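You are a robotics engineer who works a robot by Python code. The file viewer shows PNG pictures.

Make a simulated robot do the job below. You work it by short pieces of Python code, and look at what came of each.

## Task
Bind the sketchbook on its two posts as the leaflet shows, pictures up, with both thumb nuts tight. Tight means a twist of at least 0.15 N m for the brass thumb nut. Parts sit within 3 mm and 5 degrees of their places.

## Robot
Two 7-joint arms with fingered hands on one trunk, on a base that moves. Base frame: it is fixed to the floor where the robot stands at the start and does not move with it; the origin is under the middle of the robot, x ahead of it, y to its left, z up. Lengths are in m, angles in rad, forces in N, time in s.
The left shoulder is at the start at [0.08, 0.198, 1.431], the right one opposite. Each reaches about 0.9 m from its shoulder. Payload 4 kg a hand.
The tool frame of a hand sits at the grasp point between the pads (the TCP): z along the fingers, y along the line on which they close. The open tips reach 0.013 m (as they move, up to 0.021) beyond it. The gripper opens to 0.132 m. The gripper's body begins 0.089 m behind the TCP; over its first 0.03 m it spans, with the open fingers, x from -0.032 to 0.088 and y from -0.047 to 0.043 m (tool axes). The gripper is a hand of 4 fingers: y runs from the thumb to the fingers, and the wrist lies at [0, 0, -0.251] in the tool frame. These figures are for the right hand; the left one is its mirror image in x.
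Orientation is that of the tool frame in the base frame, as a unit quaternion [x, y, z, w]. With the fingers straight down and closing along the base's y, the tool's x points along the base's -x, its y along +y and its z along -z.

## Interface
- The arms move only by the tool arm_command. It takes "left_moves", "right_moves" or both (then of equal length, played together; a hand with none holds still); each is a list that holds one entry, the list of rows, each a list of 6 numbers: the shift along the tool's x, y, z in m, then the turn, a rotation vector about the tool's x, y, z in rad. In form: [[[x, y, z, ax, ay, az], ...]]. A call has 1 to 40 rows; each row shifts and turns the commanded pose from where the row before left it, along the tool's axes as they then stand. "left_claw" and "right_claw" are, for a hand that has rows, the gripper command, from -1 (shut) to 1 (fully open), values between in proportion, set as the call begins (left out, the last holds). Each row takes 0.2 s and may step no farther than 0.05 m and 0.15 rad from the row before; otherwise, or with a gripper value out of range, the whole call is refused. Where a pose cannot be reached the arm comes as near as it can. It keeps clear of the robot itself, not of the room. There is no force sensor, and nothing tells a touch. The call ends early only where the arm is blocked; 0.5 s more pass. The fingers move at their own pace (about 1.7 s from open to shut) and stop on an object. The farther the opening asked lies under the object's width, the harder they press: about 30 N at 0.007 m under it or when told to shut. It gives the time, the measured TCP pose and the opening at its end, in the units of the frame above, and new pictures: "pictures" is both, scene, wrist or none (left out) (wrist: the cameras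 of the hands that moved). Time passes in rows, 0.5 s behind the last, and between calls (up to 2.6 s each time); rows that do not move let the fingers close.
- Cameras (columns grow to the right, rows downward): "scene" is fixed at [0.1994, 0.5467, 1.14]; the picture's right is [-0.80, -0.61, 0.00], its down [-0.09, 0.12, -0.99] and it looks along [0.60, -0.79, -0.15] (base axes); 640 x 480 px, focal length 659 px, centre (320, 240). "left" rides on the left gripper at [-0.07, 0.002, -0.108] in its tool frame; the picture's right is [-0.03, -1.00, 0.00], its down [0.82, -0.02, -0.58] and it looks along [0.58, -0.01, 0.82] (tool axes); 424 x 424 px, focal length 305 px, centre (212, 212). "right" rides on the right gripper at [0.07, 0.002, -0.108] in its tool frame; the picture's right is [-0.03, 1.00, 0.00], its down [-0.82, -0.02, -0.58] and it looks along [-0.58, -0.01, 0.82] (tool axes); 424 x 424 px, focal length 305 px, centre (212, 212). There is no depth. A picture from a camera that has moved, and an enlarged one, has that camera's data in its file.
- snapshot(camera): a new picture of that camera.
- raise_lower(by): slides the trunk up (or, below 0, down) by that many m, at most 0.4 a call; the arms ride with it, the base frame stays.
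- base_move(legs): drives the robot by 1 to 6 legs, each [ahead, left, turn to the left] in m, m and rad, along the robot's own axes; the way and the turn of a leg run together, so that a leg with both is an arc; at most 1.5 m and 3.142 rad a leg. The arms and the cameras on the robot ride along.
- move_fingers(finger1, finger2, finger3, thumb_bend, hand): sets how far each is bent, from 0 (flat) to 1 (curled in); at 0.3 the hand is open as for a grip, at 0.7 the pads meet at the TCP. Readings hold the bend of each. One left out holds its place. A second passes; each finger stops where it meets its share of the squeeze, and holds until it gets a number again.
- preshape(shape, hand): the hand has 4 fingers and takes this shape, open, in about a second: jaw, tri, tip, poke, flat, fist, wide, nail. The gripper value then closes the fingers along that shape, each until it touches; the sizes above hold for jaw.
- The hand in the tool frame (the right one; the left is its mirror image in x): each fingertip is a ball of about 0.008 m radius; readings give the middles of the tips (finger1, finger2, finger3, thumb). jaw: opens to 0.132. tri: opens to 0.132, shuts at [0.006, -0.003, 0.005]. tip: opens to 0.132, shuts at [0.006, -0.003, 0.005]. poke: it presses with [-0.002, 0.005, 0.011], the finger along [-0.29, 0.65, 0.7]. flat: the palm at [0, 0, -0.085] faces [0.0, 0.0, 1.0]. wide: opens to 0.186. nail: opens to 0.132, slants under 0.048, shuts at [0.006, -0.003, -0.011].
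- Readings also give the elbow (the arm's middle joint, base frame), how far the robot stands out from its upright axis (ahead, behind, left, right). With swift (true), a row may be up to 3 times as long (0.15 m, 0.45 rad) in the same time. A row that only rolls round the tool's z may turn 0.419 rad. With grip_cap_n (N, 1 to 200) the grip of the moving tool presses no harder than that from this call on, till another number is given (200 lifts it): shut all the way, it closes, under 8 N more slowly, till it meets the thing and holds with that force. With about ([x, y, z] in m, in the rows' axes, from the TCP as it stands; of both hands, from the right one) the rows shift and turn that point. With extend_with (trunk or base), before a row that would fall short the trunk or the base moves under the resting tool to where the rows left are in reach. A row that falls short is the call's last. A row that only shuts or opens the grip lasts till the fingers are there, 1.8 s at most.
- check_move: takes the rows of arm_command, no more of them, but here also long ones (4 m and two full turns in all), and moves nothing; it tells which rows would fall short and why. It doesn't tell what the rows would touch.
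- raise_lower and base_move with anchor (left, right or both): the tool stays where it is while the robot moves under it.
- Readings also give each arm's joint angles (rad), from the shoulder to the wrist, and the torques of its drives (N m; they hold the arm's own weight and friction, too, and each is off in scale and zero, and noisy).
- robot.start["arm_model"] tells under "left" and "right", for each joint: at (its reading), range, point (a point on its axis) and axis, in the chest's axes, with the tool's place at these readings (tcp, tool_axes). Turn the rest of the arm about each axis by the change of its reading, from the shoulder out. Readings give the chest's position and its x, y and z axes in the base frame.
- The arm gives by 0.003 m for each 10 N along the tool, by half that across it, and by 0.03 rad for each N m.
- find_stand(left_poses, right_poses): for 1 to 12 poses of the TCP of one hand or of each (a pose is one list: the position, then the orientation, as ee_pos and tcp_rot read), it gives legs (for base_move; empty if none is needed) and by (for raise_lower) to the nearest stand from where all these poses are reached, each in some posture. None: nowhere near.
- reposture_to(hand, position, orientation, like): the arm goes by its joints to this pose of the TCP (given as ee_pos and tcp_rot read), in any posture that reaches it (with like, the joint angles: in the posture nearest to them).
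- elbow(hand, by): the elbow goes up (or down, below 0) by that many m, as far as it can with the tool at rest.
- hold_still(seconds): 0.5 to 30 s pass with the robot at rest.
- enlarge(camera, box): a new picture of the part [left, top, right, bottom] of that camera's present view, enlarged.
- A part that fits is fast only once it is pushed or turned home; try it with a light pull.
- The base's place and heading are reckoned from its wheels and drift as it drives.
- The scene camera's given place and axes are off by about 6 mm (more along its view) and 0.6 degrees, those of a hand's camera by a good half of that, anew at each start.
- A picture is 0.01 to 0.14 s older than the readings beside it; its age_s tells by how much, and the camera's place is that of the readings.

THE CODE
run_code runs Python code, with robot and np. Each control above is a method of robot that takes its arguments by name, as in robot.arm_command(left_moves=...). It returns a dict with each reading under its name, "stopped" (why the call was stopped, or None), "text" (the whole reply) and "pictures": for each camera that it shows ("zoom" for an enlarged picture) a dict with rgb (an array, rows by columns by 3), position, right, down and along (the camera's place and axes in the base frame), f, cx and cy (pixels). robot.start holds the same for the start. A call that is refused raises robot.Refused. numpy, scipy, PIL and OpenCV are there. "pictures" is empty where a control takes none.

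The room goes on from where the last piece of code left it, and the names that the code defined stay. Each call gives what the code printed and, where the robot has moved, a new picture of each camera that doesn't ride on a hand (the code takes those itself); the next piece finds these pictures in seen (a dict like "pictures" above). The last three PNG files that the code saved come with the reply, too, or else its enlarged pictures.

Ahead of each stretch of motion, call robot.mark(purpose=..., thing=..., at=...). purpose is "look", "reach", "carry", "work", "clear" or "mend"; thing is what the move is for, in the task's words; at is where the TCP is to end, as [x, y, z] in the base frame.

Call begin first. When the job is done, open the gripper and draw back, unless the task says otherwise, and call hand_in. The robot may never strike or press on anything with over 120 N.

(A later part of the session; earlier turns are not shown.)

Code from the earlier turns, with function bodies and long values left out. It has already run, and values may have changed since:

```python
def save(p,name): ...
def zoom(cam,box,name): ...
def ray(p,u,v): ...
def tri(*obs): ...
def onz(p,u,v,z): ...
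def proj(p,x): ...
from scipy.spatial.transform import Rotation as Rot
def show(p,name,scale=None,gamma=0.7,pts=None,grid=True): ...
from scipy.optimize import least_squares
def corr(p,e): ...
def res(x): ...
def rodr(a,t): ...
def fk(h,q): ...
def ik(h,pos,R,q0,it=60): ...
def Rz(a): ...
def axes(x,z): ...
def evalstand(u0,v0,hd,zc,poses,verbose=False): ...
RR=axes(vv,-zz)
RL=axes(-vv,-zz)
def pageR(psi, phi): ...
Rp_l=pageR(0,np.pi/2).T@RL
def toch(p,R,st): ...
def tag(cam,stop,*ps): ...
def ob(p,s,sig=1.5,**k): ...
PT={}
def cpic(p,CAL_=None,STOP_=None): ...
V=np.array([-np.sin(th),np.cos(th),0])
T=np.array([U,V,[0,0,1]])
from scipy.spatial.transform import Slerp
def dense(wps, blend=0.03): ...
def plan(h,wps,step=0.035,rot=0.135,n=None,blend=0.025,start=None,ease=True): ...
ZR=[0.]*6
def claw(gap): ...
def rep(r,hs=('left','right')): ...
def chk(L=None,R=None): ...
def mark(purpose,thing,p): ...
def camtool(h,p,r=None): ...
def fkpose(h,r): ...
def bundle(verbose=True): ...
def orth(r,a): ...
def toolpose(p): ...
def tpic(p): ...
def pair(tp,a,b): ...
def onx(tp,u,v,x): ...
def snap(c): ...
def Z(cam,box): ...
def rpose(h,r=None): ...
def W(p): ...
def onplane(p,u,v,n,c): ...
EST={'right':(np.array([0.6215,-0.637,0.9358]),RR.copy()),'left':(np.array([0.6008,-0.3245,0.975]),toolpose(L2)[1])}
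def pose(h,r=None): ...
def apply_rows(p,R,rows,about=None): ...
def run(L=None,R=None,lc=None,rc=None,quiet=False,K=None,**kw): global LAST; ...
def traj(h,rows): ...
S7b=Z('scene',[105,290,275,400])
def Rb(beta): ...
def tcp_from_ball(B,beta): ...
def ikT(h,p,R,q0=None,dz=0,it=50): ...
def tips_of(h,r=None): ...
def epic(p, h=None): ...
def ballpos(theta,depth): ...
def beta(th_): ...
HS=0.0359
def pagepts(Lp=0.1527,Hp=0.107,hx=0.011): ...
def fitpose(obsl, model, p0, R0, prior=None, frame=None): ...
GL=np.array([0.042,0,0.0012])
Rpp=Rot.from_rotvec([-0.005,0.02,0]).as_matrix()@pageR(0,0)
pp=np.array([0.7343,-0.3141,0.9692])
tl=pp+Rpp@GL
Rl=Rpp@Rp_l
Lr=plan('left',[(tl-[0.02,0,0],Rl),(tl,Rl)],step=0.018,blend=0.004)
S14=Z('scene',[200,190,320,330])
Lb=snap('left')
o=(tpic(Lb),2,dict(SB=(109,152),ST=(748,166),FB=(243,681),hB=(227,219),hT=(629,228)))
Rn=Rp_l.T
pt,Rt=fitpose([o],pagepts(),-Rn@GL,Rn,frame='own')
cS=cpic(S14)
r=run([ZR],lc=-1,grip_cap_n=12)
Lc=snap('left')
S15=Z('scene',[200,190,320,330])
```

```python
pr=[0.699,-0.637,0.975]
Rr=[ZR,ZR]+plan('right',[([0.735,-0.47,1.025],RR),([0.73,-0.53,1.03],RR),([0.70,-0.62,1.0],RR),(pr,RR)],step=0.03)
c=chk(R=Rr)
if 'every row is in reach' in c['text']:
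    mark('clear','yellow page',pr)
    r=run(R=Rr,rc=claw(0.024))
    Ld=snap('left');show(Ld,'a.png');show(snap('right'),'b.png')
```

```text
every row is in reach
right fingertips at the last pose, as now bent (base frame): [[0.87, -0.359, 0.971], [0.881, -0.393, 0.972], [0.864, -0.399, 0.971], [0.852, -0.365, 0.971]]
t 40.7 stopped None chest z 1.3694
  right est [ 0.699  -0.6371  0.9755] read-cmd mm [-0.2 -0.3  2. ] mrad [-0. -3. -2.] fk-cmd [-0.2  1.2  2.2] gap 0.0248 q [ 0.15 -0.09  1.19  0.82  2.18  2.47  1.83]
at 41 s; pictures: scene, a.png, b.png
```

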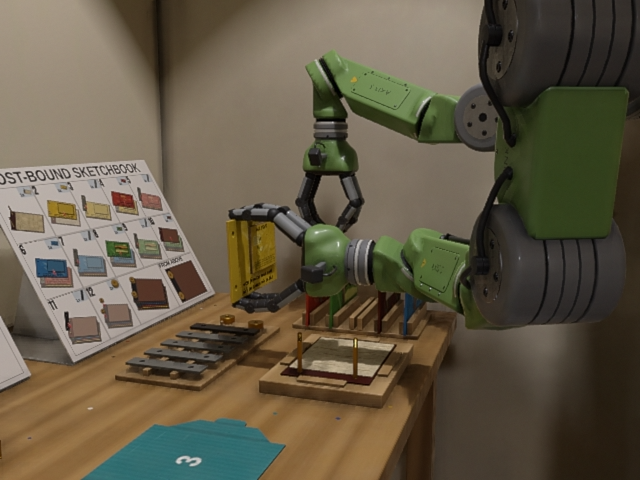

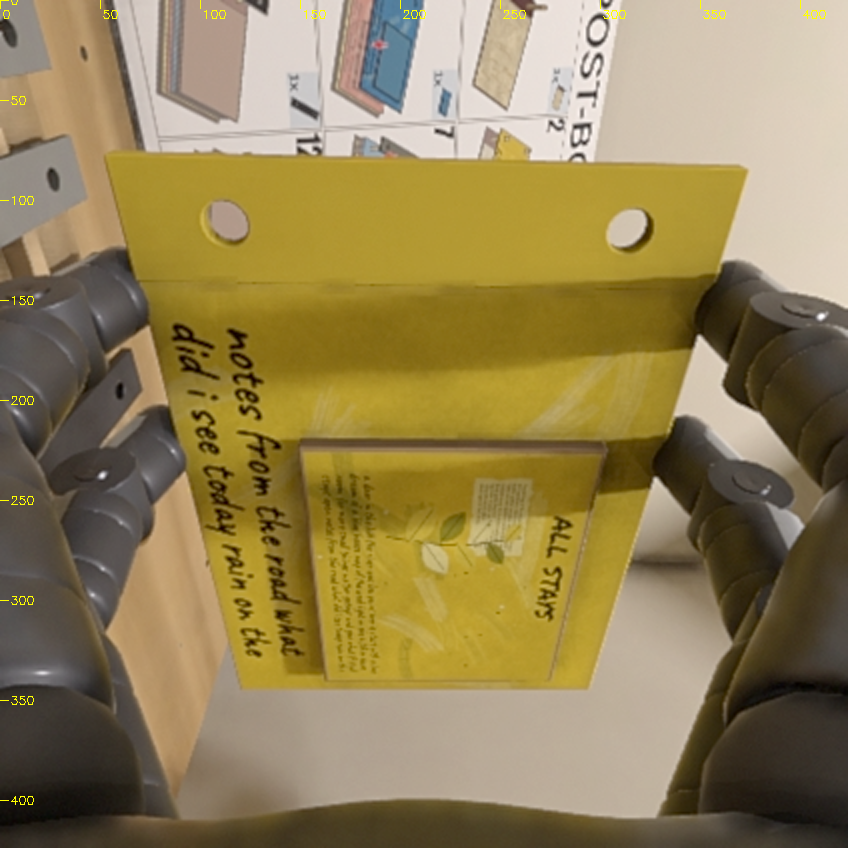

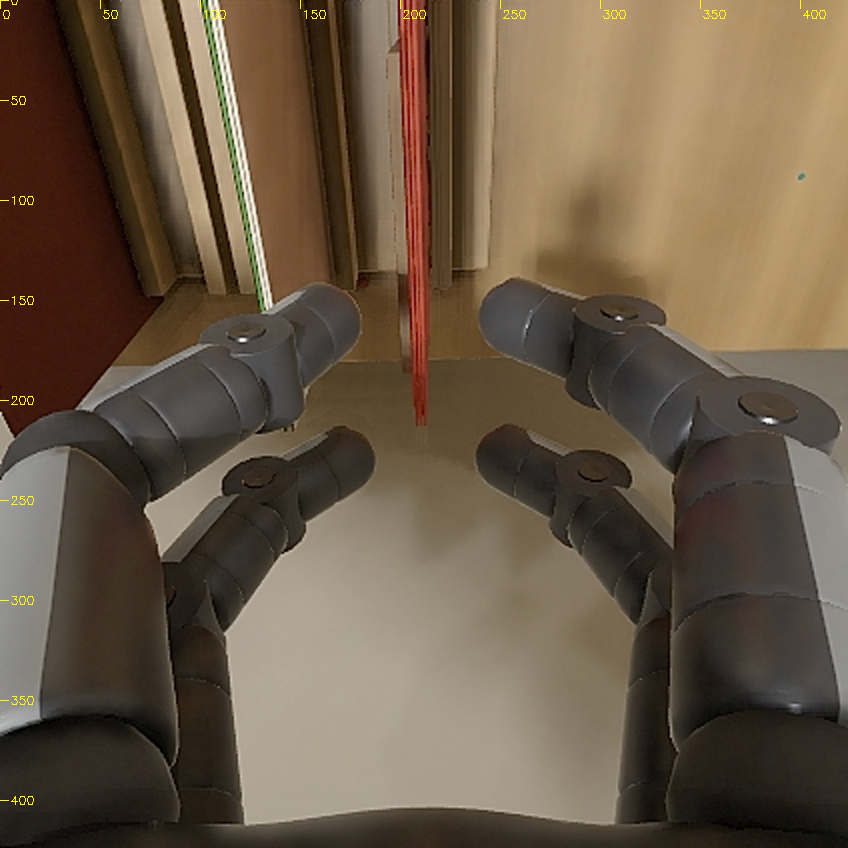

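```python
o=(tpic(Ld),2,dict(SB=(106,154),ST=(747,168),FB=(241,689),FT=(588,688),hB=(226,221),hT=(630,230)))
pt,Rt=fitpose([o],pagepts(),-Rn@GL,Rn,frame='own');print(pt,Rot.from_matrix(Rt@Rn.T).as_rotvec())
PN=T@PT['ntip'];PF=T@PT['ftip'];PM=(PN+PF)/2;yawP=np.arctan2((PF-PN)[1],(PF-PN)[0]);print(PM,yawP,np.linalg.norm(PF-PN))
RF=Rz(yawP)@pageR(0,np.pi/2)
def tool_for(pt,Rt,zfront,hx=0.011,d=(0,0),dyaw=0):
    # tool pose that puts the held plate's hole line over the posts with its upper face at zfront
    Rw=Rz(dyaw)@RF;Rtool=Rw@Rt.T;hm=pt+Rt@np.array([hx,0,0])
    return np.array([PM[0]+d[0],PM[1]+d[1],zfront])-Rtool@hm,Rtool
tg,Rg=tool_for(pt,Rt,PM[2]+0.0036+0.007);print(tg)
Rmid=Slerp([0,1],Rot.from_matrix([pose('left')[1],Rg]))
Lr=plan('left',[([0.64,-0.335,0.985],Rmid(0.7).as_matrix()),(tg+[0,0,0.04],Rg),(tg,Rg)],step=0.022,rot=0.125,blend=0.02)
print(len(Lr));c=chk(Lr)
for p_,R_ in traj('left',Lr):
    low=min([(p_+R_@(pt+Rt@np.array([0,y,-.004])))[2] for y in(-.054,.054)]+[(p_+R_@np.array([-.018,y,.005]))[2]-.01 for y in(-.06,.06)]);print(p_.round(3),round(low,3),end=' | ')
```

```text
fit res [ 0.3 -0.6 -0.1 -0.3  0.1  0.  -0.2  0.  -0.3  0.8  0.1  0.2]
[-0.0429 -0.0007  0.001 ] [-0.0218  0.0085  0.0034]
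[ 0.5936 -0.2896  0.8922] -0.000751809039530526 0.07166083694246415
[ 0.593  -0.3216  0.9035]
15
every row is in reach
left fingertips at the last pose, as now bent (base frame): [[0.604, -0.116, 0.896], [0.615, -0.15, 0.896], [0.728, -0.111, 0.898], [0.716, -0.077, 0.898]]
[ 0.733 -0.356  0.97 ] 0.899 | [ 0.727 -0.355  0.971] 0.9 | [ 0.716 -0.352  0.972] 0.903 | [ 0.705 -0.35   0.974] 0.906 | [ 0.694 -0.347  0.976] 0.91 | [ 0.684 -0.345  0.978] 0.915 | [ 0.673 -0.342  0.98 ] 0.921 | [ 0.662 -0.34   0.981] 0.927 | [ 0.651 -0.338  0.983] 0.935 | [ 0.64  -0.335  0.983] 0.941 | [ 0.628 -0.332  0.974] 0.938 | [ 0.615 -0.328  0.963] 0.934 | [ 0.603 -0.324  0.952] 0.93 | [ 0.594 -0.322  0.934] 0.917 | [ 0.593 -0.322  0.912] 0.896 | [ 0.593 -0.322  0.903] 0.887 |
at 41 s; pictures: scene
```

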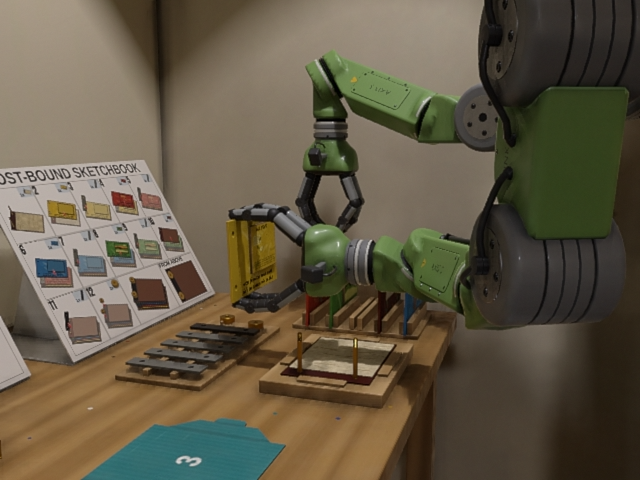

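```python
mark('carry','yellow page',tg)
r=run(Lr)
Le=snap('left');show(Le,'a.png');S16=Z('scene',[270,305,390,395]);show(S16,'b.png')
```

```text
t 44.9 stopped None chest z 1.3736
  left est [ 0.5928 -0.3211  0.903 ] read-cmd mm [-0.9  2.1 -1.8] mrad [-2.  2.  1.] fk-cmd [-2.3  1.5 -0.9] gap 0.1052 q [-0.58 -0.3   0.59  1.7   2.05  2.61 -0.3 ]
at 45 s; pictures: scene, a.png, b.png
```

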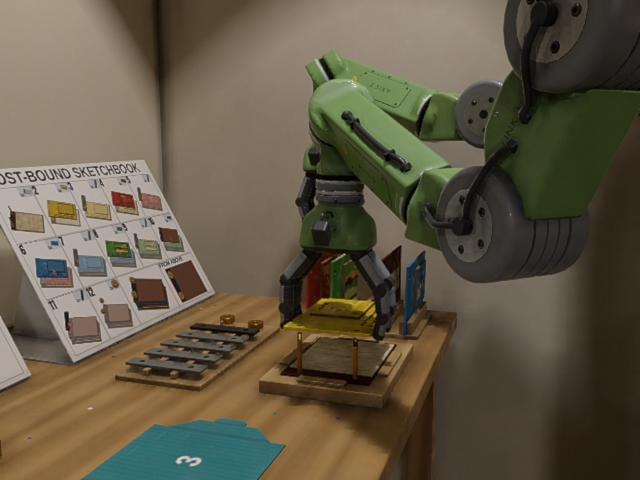

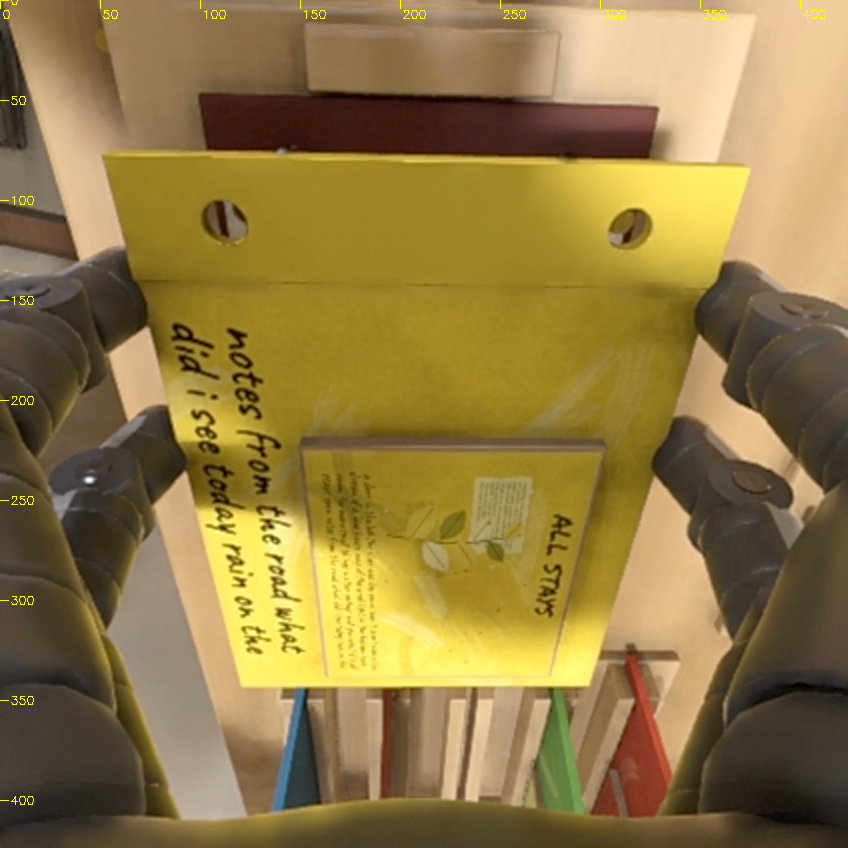

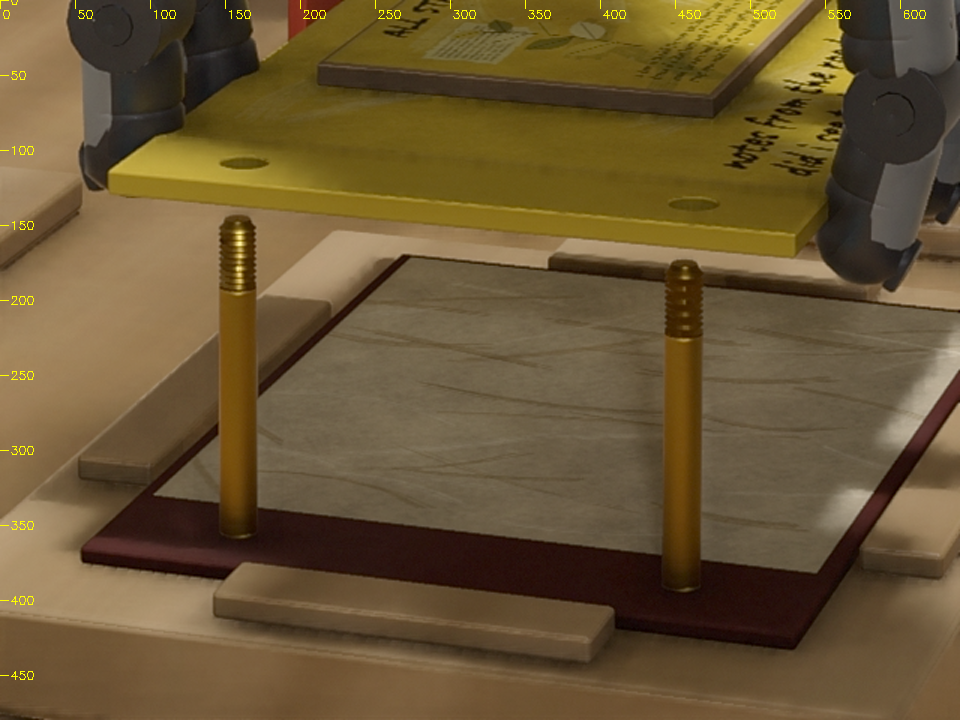

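```python
Lf1=Z('left',[45,35,145,135]);Lf2=Z('left',[280,40,380,140]);show(Lf1,'a.png');show(Lf2,'b.png')
```

```text
at 45 s; pictures: a.png, b.png
```

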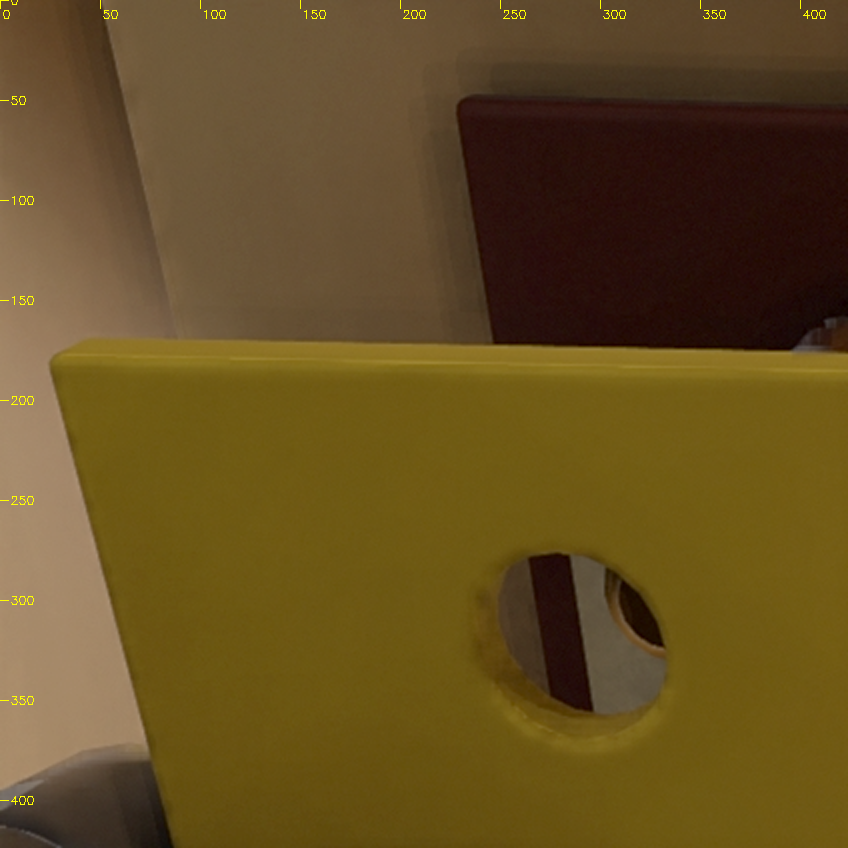

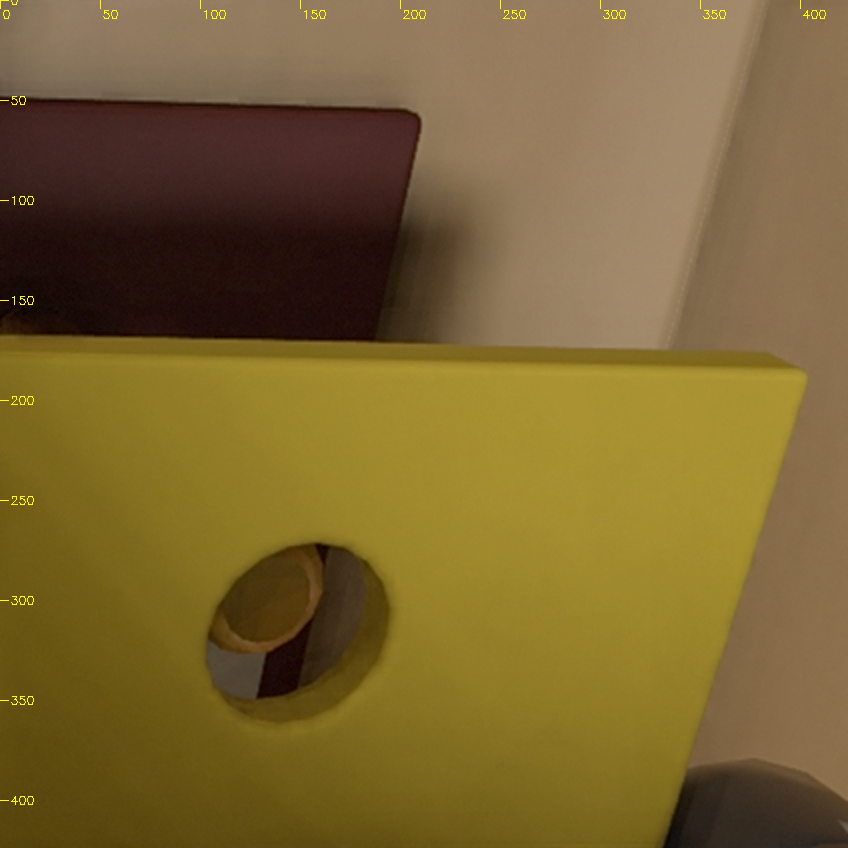

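```python
def shiftpic(q,x):
    q=dict(q);Re=Rot.from_rotvec(x[3:]).as_matrix();q['position']=q['position']+x[:3]
    for k in('right','down','along'): q[k]=Re@q[k]
    return q
def register(items,sp=0.0015,sr=0.003):
    # items: (corrected hand picture, scale, world point, (x,y)); small camera shift that fits known points
    f=lambda x:np.r_[np.concatenate([proj(shiftpic(p,x),X)-np.array(uv)/s for p,s,X,uv in items])/1.5,x[:3]/sp,x[3:]/sr]
    s=least_squares(f,np.zeros(6),x_scale=0.001);print('  reg shift mm',(T@s.x[:3]*1e3).round(1),'mrad',(T@s.x[3:]*1e3).round(1),'res',(s.fun[:-6]*1.5).round(1));return s.x
e1,e2=epic(Lf1),epic(Lf2)
x=register([(e1,2,PT['cNL'],(457,103)),(e2,2,PT['cFL'],(422,117)),(e1,2,PT['ntip'],(665,600)),(e2,2,PT['ftip'],(263,595))])
cS=cpic(S16)
hn=tri((shiftpic(e1,x),570/2,650/2),(cS,693/1.5,204/1.5));hf=tri((shiftpic(e2,x),298/2,634/2),(cS,244/1.5,163/1.5))
print('near hole - post',(T@hn[0]-PN)*1e3,hn[1],'far',(T@hf[0]-PF)*1e3,hf[1])
print(proj(cS,PT['ntip'])*1.5,proj(cS,PT['ftip'])*1.5)
```

```text
reg shift mm [-1.1  0.3 -0.9] mrad [-0.8  1.6  1.5] res [ 0.5  0.2 -0.8 -0.  -0.5  0.2  0.7 -0.4]
near hole - post [-1.3983  0.754   9.7861] [0.0002, 0.0002] far [-1.4603  1.0136  9.3487] [0.0, 0.0]
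[685.5985 264.0943] [237.3025 218.8264]
at 45 s; pictures: none, as the robot has not moved
```

```python
p_,R_=pose('left');EST['left']=(p_+T@x[:3],R_);p_,R_=pose('left');print(p_)
q_=p_+[0.0014,-0.0009,0]
rows=plan('left',[(q_+[0,0,-0.002],R_)],ease=False)
st_=apply_rows(p_,R_,rows);rows+=plan('left',[(q_+[0,0,-0.014],R_)],step=0.004,start=st_,ease=False)
st_=apply_rows(p_,R_,rows);rows+=plan('left',[([q_[0],q_[1],0.8595],R_)],step=0.009,start=st_)
mark('carry','yellow page',[q_[0],q_[1],0.8595])
r=run(rows)
show(snap('left'),'a.png');S17=Z('scene',[270,315,390,405]);show(S17,'b.png')
```

```text
[ 0.5917 -0.3207  0.9022]
t 47.1 stopped None chest z 1.3736
  left est [ 0.5932 -0.3217  0.8595] read-cmd mm [ 0.7 -0.3  0.1] mrad [-2.  3.  1.] fk-cmd [-0.5 -0.3  0.8] gap 0.105 q [-0.58 -0.24  0.42  1.7   2.22  2.39 -0.12]
at 47 s; pictures: scene, a.png, b.png
```

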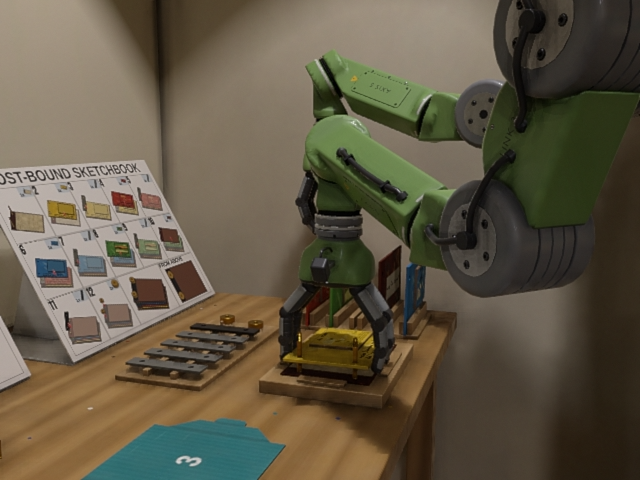

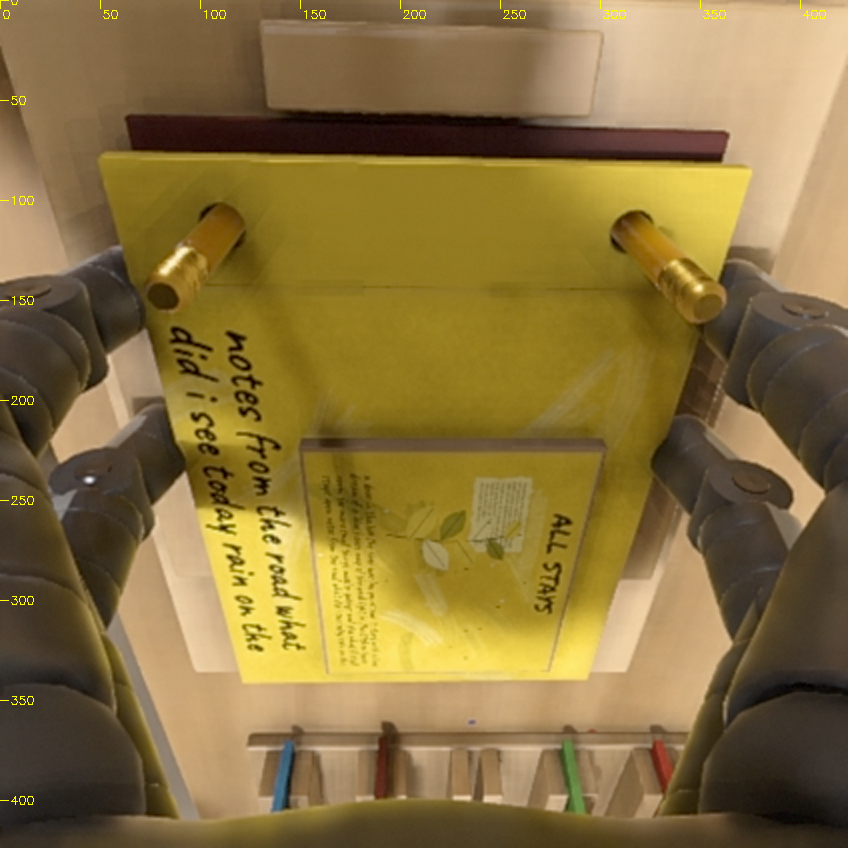

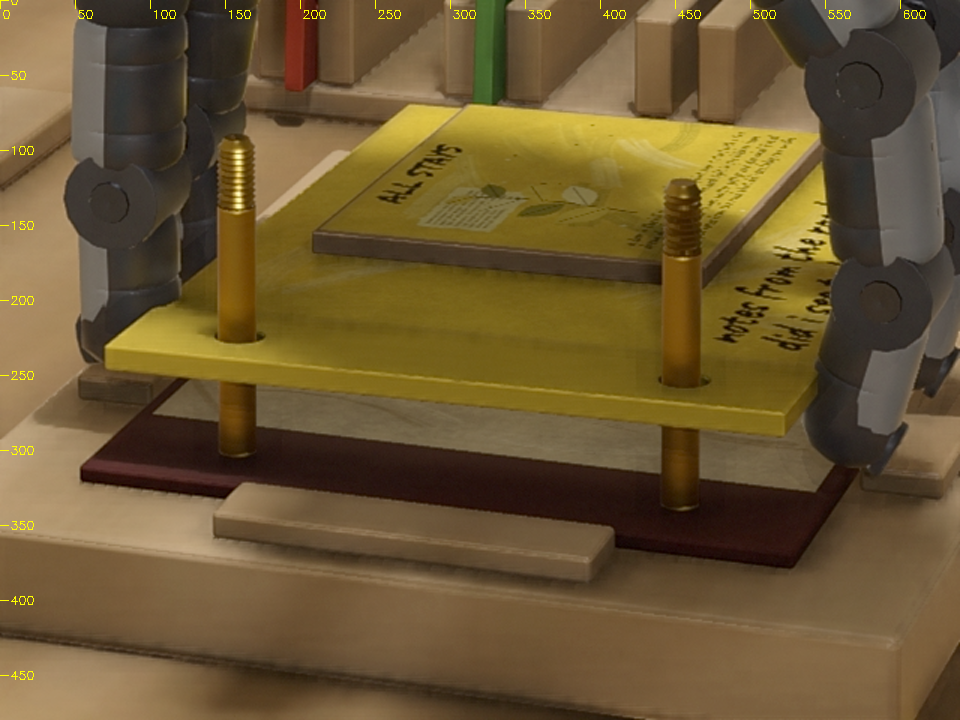

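```python
cS=cpic(S7b)
for n,q in dict(hN=(485,485),hF=(210,451),NR=(579,476),NL=(534,512),FR=(170,428),FL=(116,460),s2N=(573,426),s2F=(308,395)).items(): print(n,T@onz(cS,q[0]/1.5,q[1]/1.5,0.8415))
p_,R_=pose('left')
hov=np.array([0.802,-0.243,0.875])
rows=[ZR,ZR,ZR]+plan('left',[([p_[0],p_[1],0.925],RL),([0.74,-0.26,0.92],RL),(hov,RL)],step=0.035,blend=0.02)
c=chk(rows)
mark('clear','yellow page',[p_[0],p_[1],0.925])
r=run([ZR,ZR],lc=claw(0.124))
S18=Z('scene',[270,315,390,405]);show(S18,'b.png')
```

```text
hN [ 0.7661 -0.2609  0.8415]
hF [ 0.8374 -0.2608  0.8415]
NR [ 0.7488 -0.2729  0.8415]
NL [ 0.7474 -0.2491  0.8415]
FR [ 0.8553 -0.2717  0.8415]
FL [ 0.8544 -0.2487  0.8415]
s2N [ 0.7663 -0.3031  0.8415]
s2F [ 0.8376 -0.303   0.8415]
every row is in reach
left fingertips at the last pose, as now bent (base frame): [[0.778, 0.025, 0.869], [0.789, -0.009, 0.87], [0.902, 0.029, 0.869], [0.89, 0.063, 0.869]]
t 48.6 stopped None chest z 1.3736
  left est [ 0.5934 -0.3218  0.8596] read-cmd mm [ 0.5 -0.2  0.5] mrad [-2. -0.  1.] fk-cmd [-0.7  0.6  0.8] gap 0.1255 q [-0.58 -0.24  0.42  1.7   2.22  2.39 -0.12]
at 49 s; pictures: scene, b.png
```

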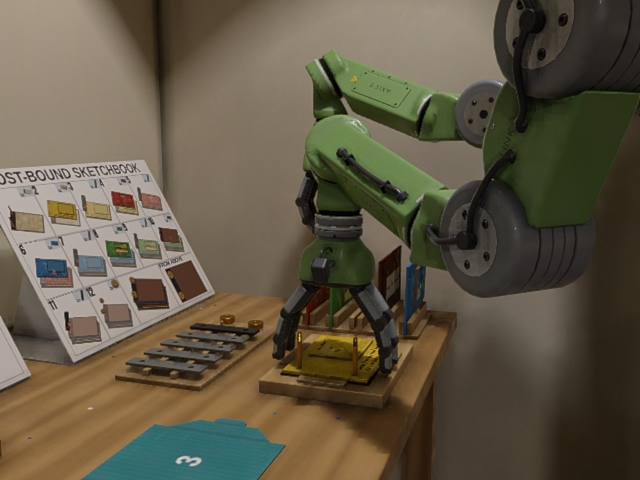

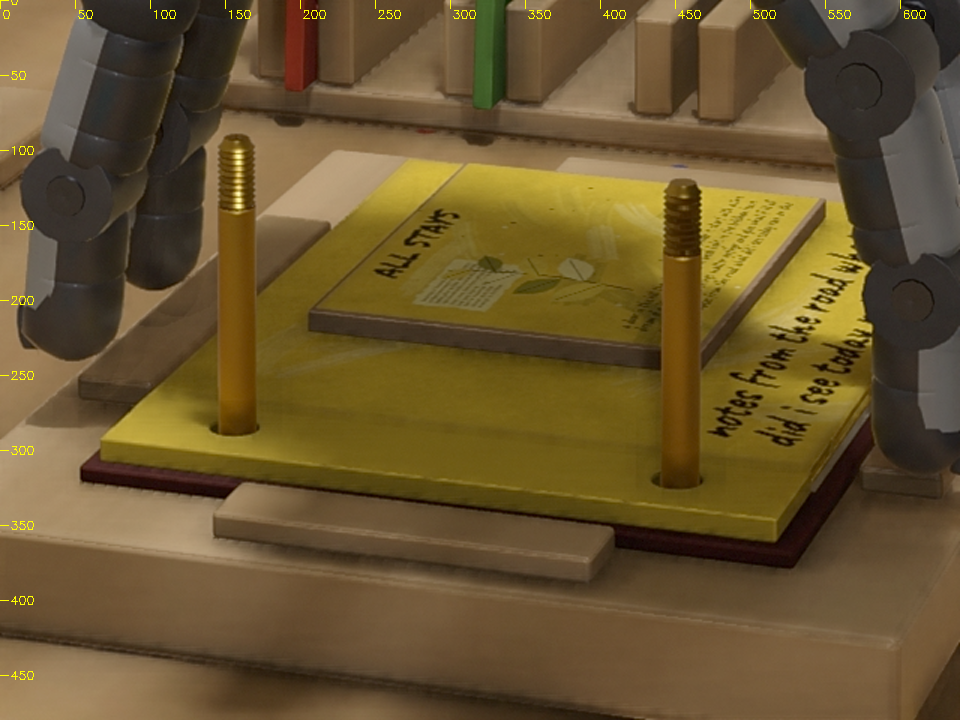

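```python
p_,R_=pose('left')
hov=np.array([0.8017,-0.2428,0.862])
rows=plan('left',[([p_[0],p_[1]-0.003,0.925],RL),([0.76,-0.255,0.915],RL),(hov+[0,0,0.02],RL),(hov,RL)],step=0.035,blend=0.02)
mark('reach','first spacer strip',hov)
r=run(rows,lc=claw(0.120))
Lg=snap('left');show(Lg,'a.png');S19=Z('scene',[110,310,250,400]);show(S19,'b.png')
```

```text
t 51.0 stopped None chest z 1.3783
  left est [ 0.8018 -0.243   0.8622] read-cmd mm [ 0.4 -0.8  0.9] mrad [-1.  4.  4.] fk-cmd [ 0.2 -1.5  4.5] gap 0.1184 q [-0.12  0.24  0.37  1.15  2.38  2.19 -0.44]
at 51 s; pictures: scene, a.png, b.png
```

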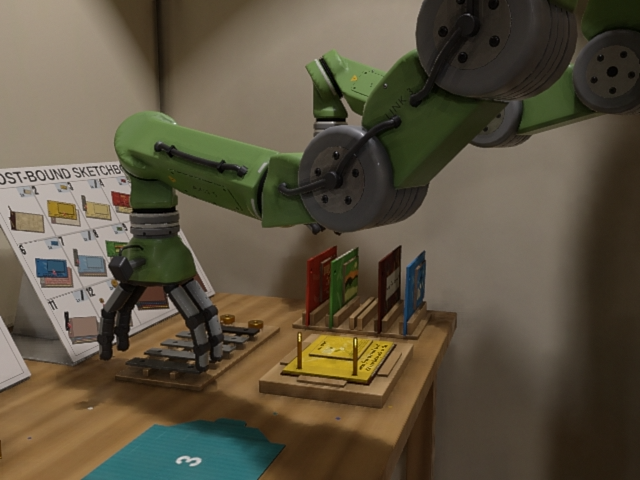

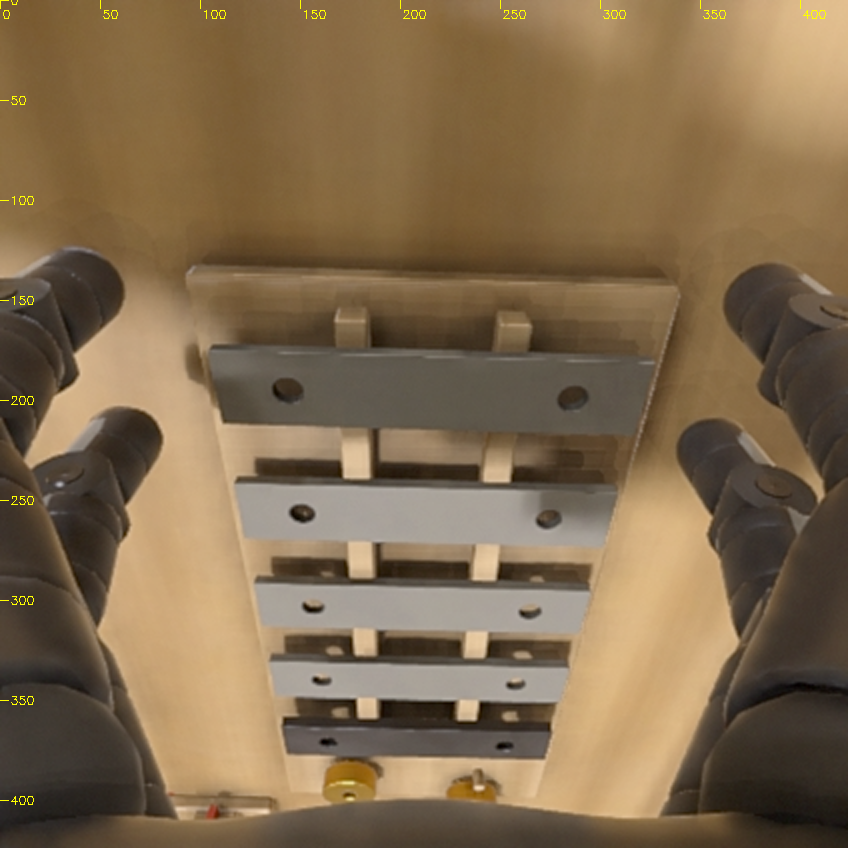

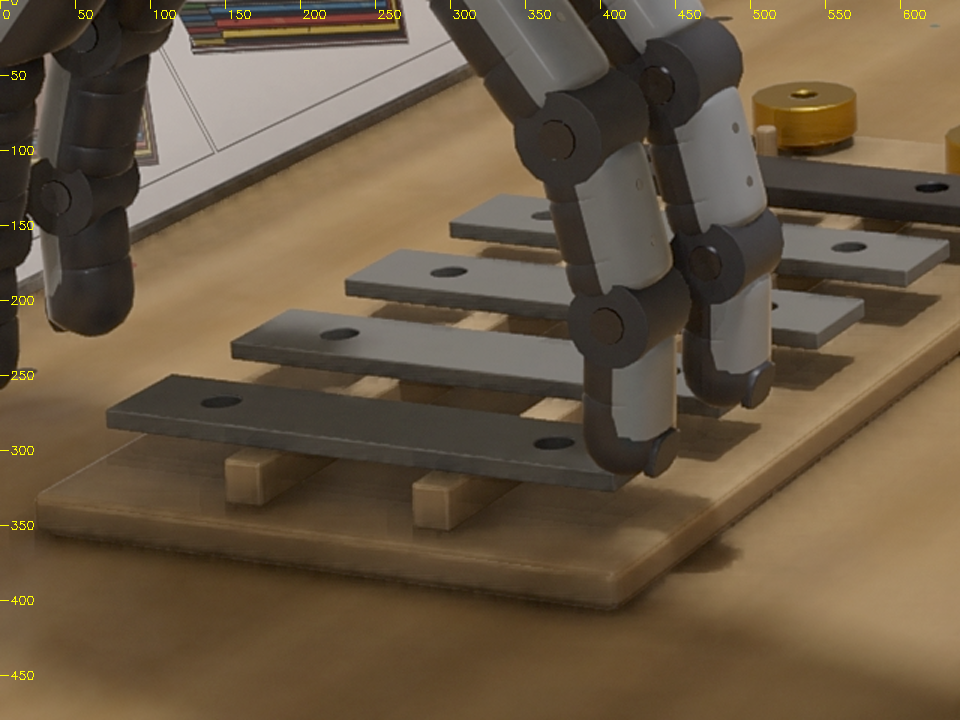

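```python
def strippts(Ls=0.107,Ws=0.022):
    return {'ST':[-Ws/2,Ls/2,0],'SB':[-Ws/2,-Ls/2,0],'FT':[Ws/2,Ls/2,0],'FB':[Ws/2,-Ls/2,0],'hT':[0,HS,0],'hB':[0,-HS,0]}
o=(tpic(Lg),2,dict(SB=(210,349),ST=(654,361),FB=(225,422),FT=(635,434),hB=(288,390),hT=(573,398)))
pt,Rt=fitpose([o],strippts(),np.array([0.018,0,0.02]),Rn,prior=[1,1,1,.004,.004,1],frame='own');print(pt,Rot.from_matrix(Rt@Rn.T).as_rotvec())
e=epic(Lg)
for n,q in dict(h1N=(288,390),h1F=(573,398),h2N=(302,513),h2F=(549,519),h3N=(314,606),h3F=(530,611),h4N=(322,680),h4F=(516,684)).items(): print(n,T@onz(e,q[0]/2,q[1]/2,0.8415))
cS=cpic(S19);print(T@onplane(cS,93/1.5,293/1.5,V,-0.261),T@onplane(cS,628/1.5,432/1.5,V,-0.225));print(np.array(tips_of('left')))
```

```text
fit res [ 0.1 -0.3  0.1 -0.  -0.2  0.8 -0.7  0.2  0.2 -0.3  0.5 -0.4 -0.  -0.   0.   0.1 -0.1  0. ]
[ 0.0163 -0.0025  0.0222] [ 0.0006 -0.0002  0.0083]
h1N [ 0.7687 -0.2583  0.8415]
h1F [ 0.8396 -0.2588  0.8415]
h2N [ 0.7683 -0.2998  0.8415]
h2F [ 0.8394 -0.3002  0.8415]
h3N [ 0.7685 -0.3409  0.8415]
h3F [ 0.839  -0.3415  0.8415]
h4N [ 0.768  -0.3826  0.8415]
h4F [ 0.8389 -0.3831  0.8415]
[ 0.8649 -0.261   0.8601] [ 0.7311 -0.225   0.8599]
[[ 0.7344 -0.2259  0.8569]
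 [ 0.734  -0.262   0.8568]
 [ 0.87   -0.2607  0.8581]
 [ 0.8702 -0.2257  0.8567]]
at 51 s; pictures: none, as the robot has not moved
```

```python
def rel(h,dt,rz=0):
    p,R=pose(h);return p+R@np.array(dt),R@Rz(rz)
tg,Rg=rel('left',[-0.0017,-0.0025,0.0193],0.007)
mark('reach','first spacer strip',tg)
r=run(plan('left',[(tg,Rg)],step=0.009))
r=run([ZR],lc=claw(0.101),grip_cap_n=10);print(r['left_fingertips'])
Lh=snap('left');show(Lh,'a.png');S20=Z('scene',[100,310,240,400]);show(S20,'b.png')
```

```text
t 52.1 stopped None chest z 1.3783
  left est [ 0.8045 -0.2418  0.8432] read-cmd mm [ 0.7 -2.   1.2] mrad [-2.  2.  0.] fk-cmd [-0.1 -0.3  3.1] gap 0.1184 q [-0.12  0.26  0.32  1.12  2.43  2.1  -0.4 ]
t 53.6 stopped None chest z 1.3783
  left est [ 0.8046 -0.2422  0.8435] read-cmd mm [ 0.5 -1.6  1. ] mrad [-0. -0.  0.] fk-cmd [-0.3  0.2  2.8] gap 0.0989 q [-0.12  0.26  0.32  1.12  2.43  2.1  -0.4 ]
[[-0.0187, 0.0533, 0.006], [0.0175, 0.0618, 0.0046], [0.018, -0.0608, 0.005], [-0.0176, -0.0577, 0.0065]]
at 54 s; pictures: scene, a.png, b.png
```

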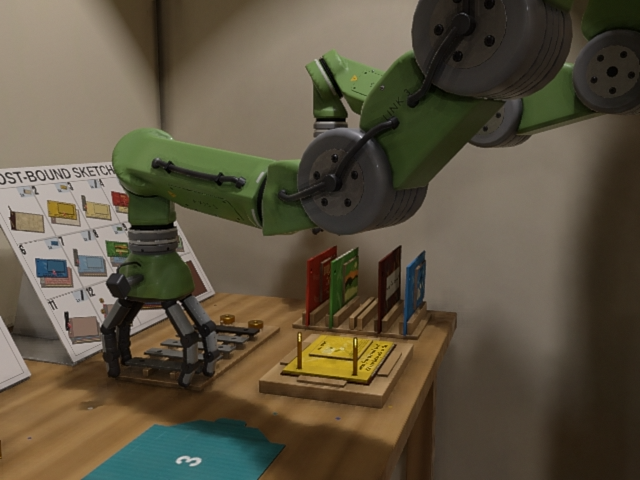

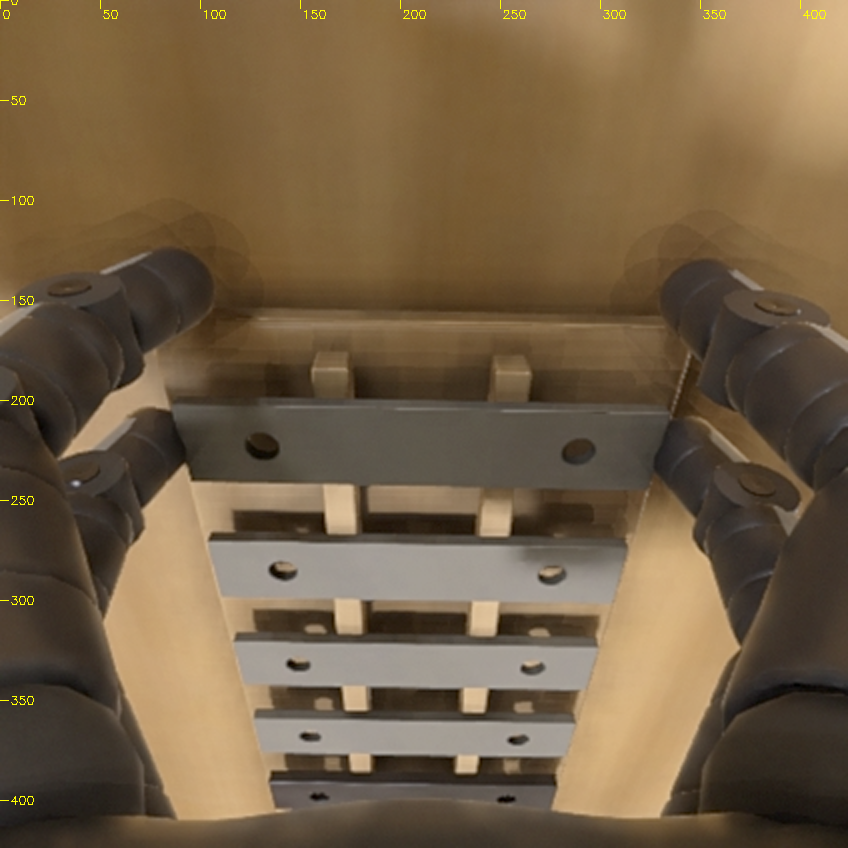

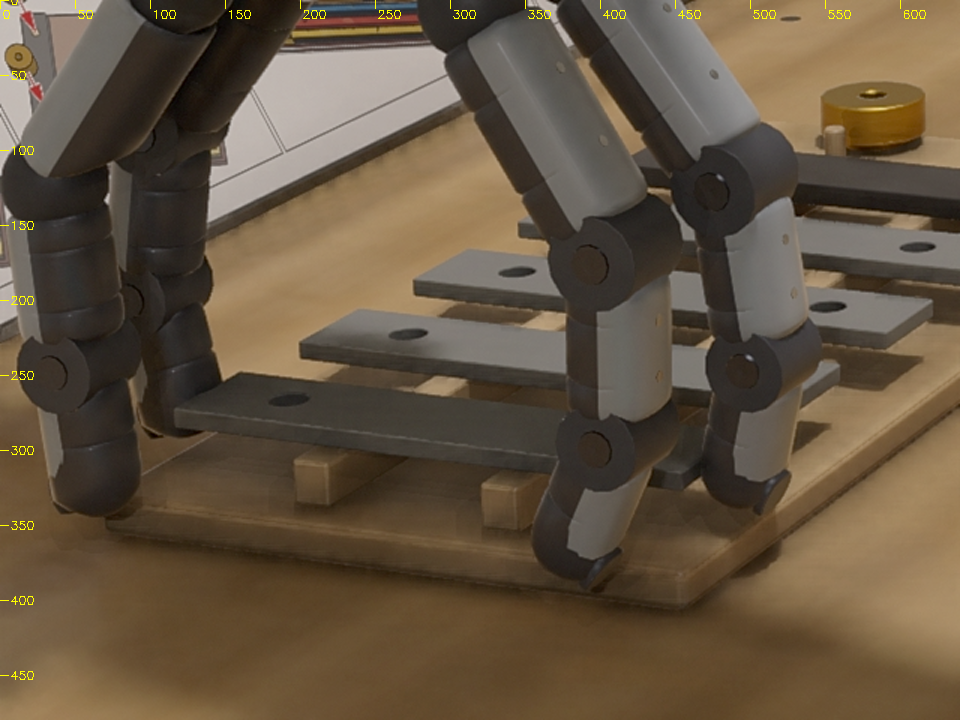

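```python
mark('carry','first spacer strip',pose('left')[0]+[0,0,0.015])
r=run([ZR,ZR,ZR]+plan('left',[rel('left',[0,0,-0.015])],step=0.008),lc=claw(0.088));print(r['left_fingertips'])
Lh=snap('left');show(Lh,'a.png');S20=Z('scene',[100,300,240,390]);show(S20,'b.png')
```

```text
t 56.5 stopped None chest z 1.3783
  left est [ 0.8044 -0.2423  0.8582] read-cmd mm [-0.9 -0.3 -1. ] mrad [-0. -0.  0.] fk-cmd [-1.1  0.7  0.8] gap 0.0935 q [-0.12  0.24  0.35  1.14  2.4   2.15 -0.44]
[[-0.018, 0.0526, 0.0051], [0.0181, 0.0597, 0.0044], [0.018, -0.0597, 0.0035], [-0.0178, -0.0521, 0.0053]]
at 57 s; pictures: scene, a.png, b.png
```

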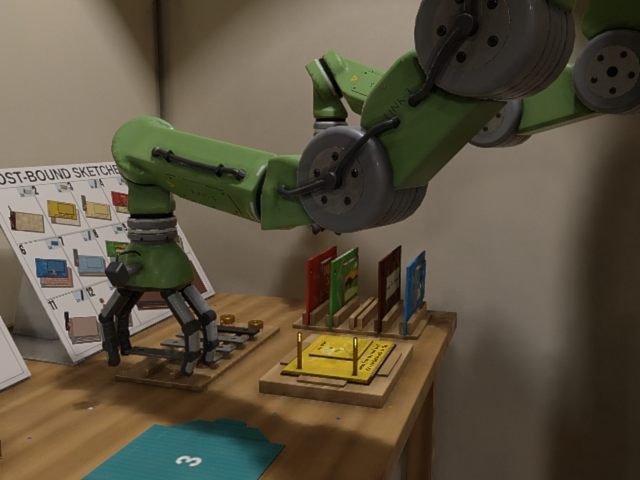

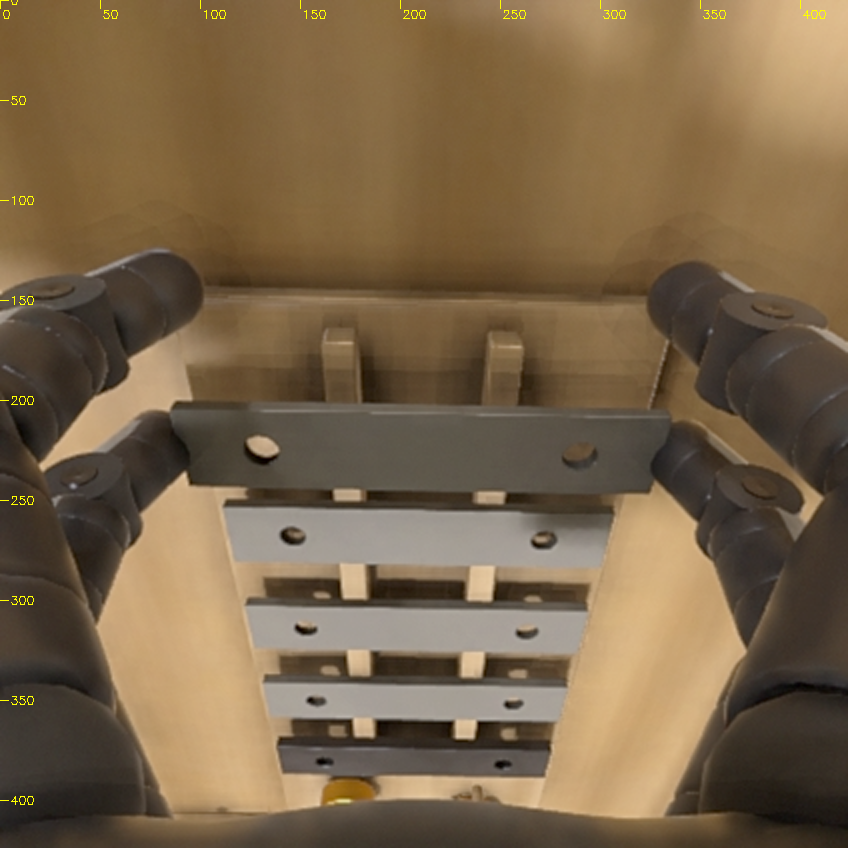

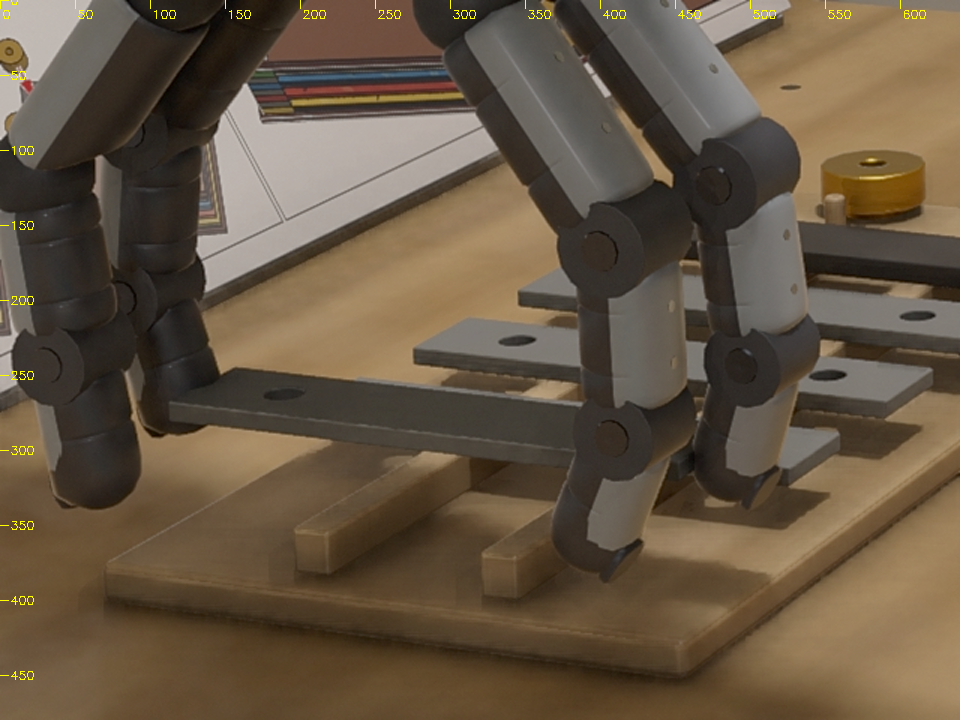

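```python
o=(tpic(Lh),2,dict(SB=(171,405),ST=(672,416),FB=(190,485),FT=(649,494),hB=(262,448),hT=(580,456)))
pt,Rt=fitpose([o],strippts(),np.array([0.018,0,0.003]),Rn,prior=[1,1,1,.008,.004,1],frame='own');print(pt,Rot.from_matrix(Rt@Rn.T).as_rotvec())
tg,Rg=tool_for(pt,Rt,PM[2]+0.0036+0.006,hx=0);print(tg)
p_,R_=pose('left')
rows=plan('left',[(p_+[-0.02,0,0.065],R_),(tg+[0.02,0,0.025],Rg),(tg+[0,0,0.012],Rg),(tg,Rg)],step=0.03,blend=0.014)
for a,b in traj('left',rows): print(a.round(3),end=' ')
mark('carry','first spacer strip',tg)
r=run(rows)
Li=snap('left');show(Li,'a.png');S21=Z('scene',[270,305,390,395]);show(S21,'b.png')
```

```text
fit res [-0.1  0.2  0.1  0.3  0.5 -0.3 -0.5 -0.1 -0.7  0.2  0.7 -0.3  0.  -0.  -0.  -0.   0.1  0. ]
[ 0.0181 -0.0002  0.0005] [-0.0001  0.0003  0.0032]
[ 0.5934 -0.2715  0.9023]
[ 0.804 -0.242  0.858] [ 0.8   -0.242  0.874] [ 0.792 -0.242  0.9  ] [ 0.778 -0.243  0.922] [ 0.752 -0.248  0.924] [ 0.725 -0.252  0.925] [ 0.698 -0.257  0.925] [ 0.672 -0.262  0.926] [ 0.645 -0.266  0.927] [ 0.618 -0.27   0.926] [ 0.596 -0.271  0.912] [ 0.593 -0.271  0.902] t 59.2 stopped None chest z 1.3705
  left est [ 0.594  -0.2715  0.9024] read-cmd mm [ 2.6 -0.1  0.3] mrad [-2.  2. -8.] fk-cmd [ 1.2  0.3 -0.2] gap 0.0935 q [-0.44 -0.41  0.64  1.76  2.04  2.65 -0.46]
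at 59 s; pictures: scene, a.png, b.png
```

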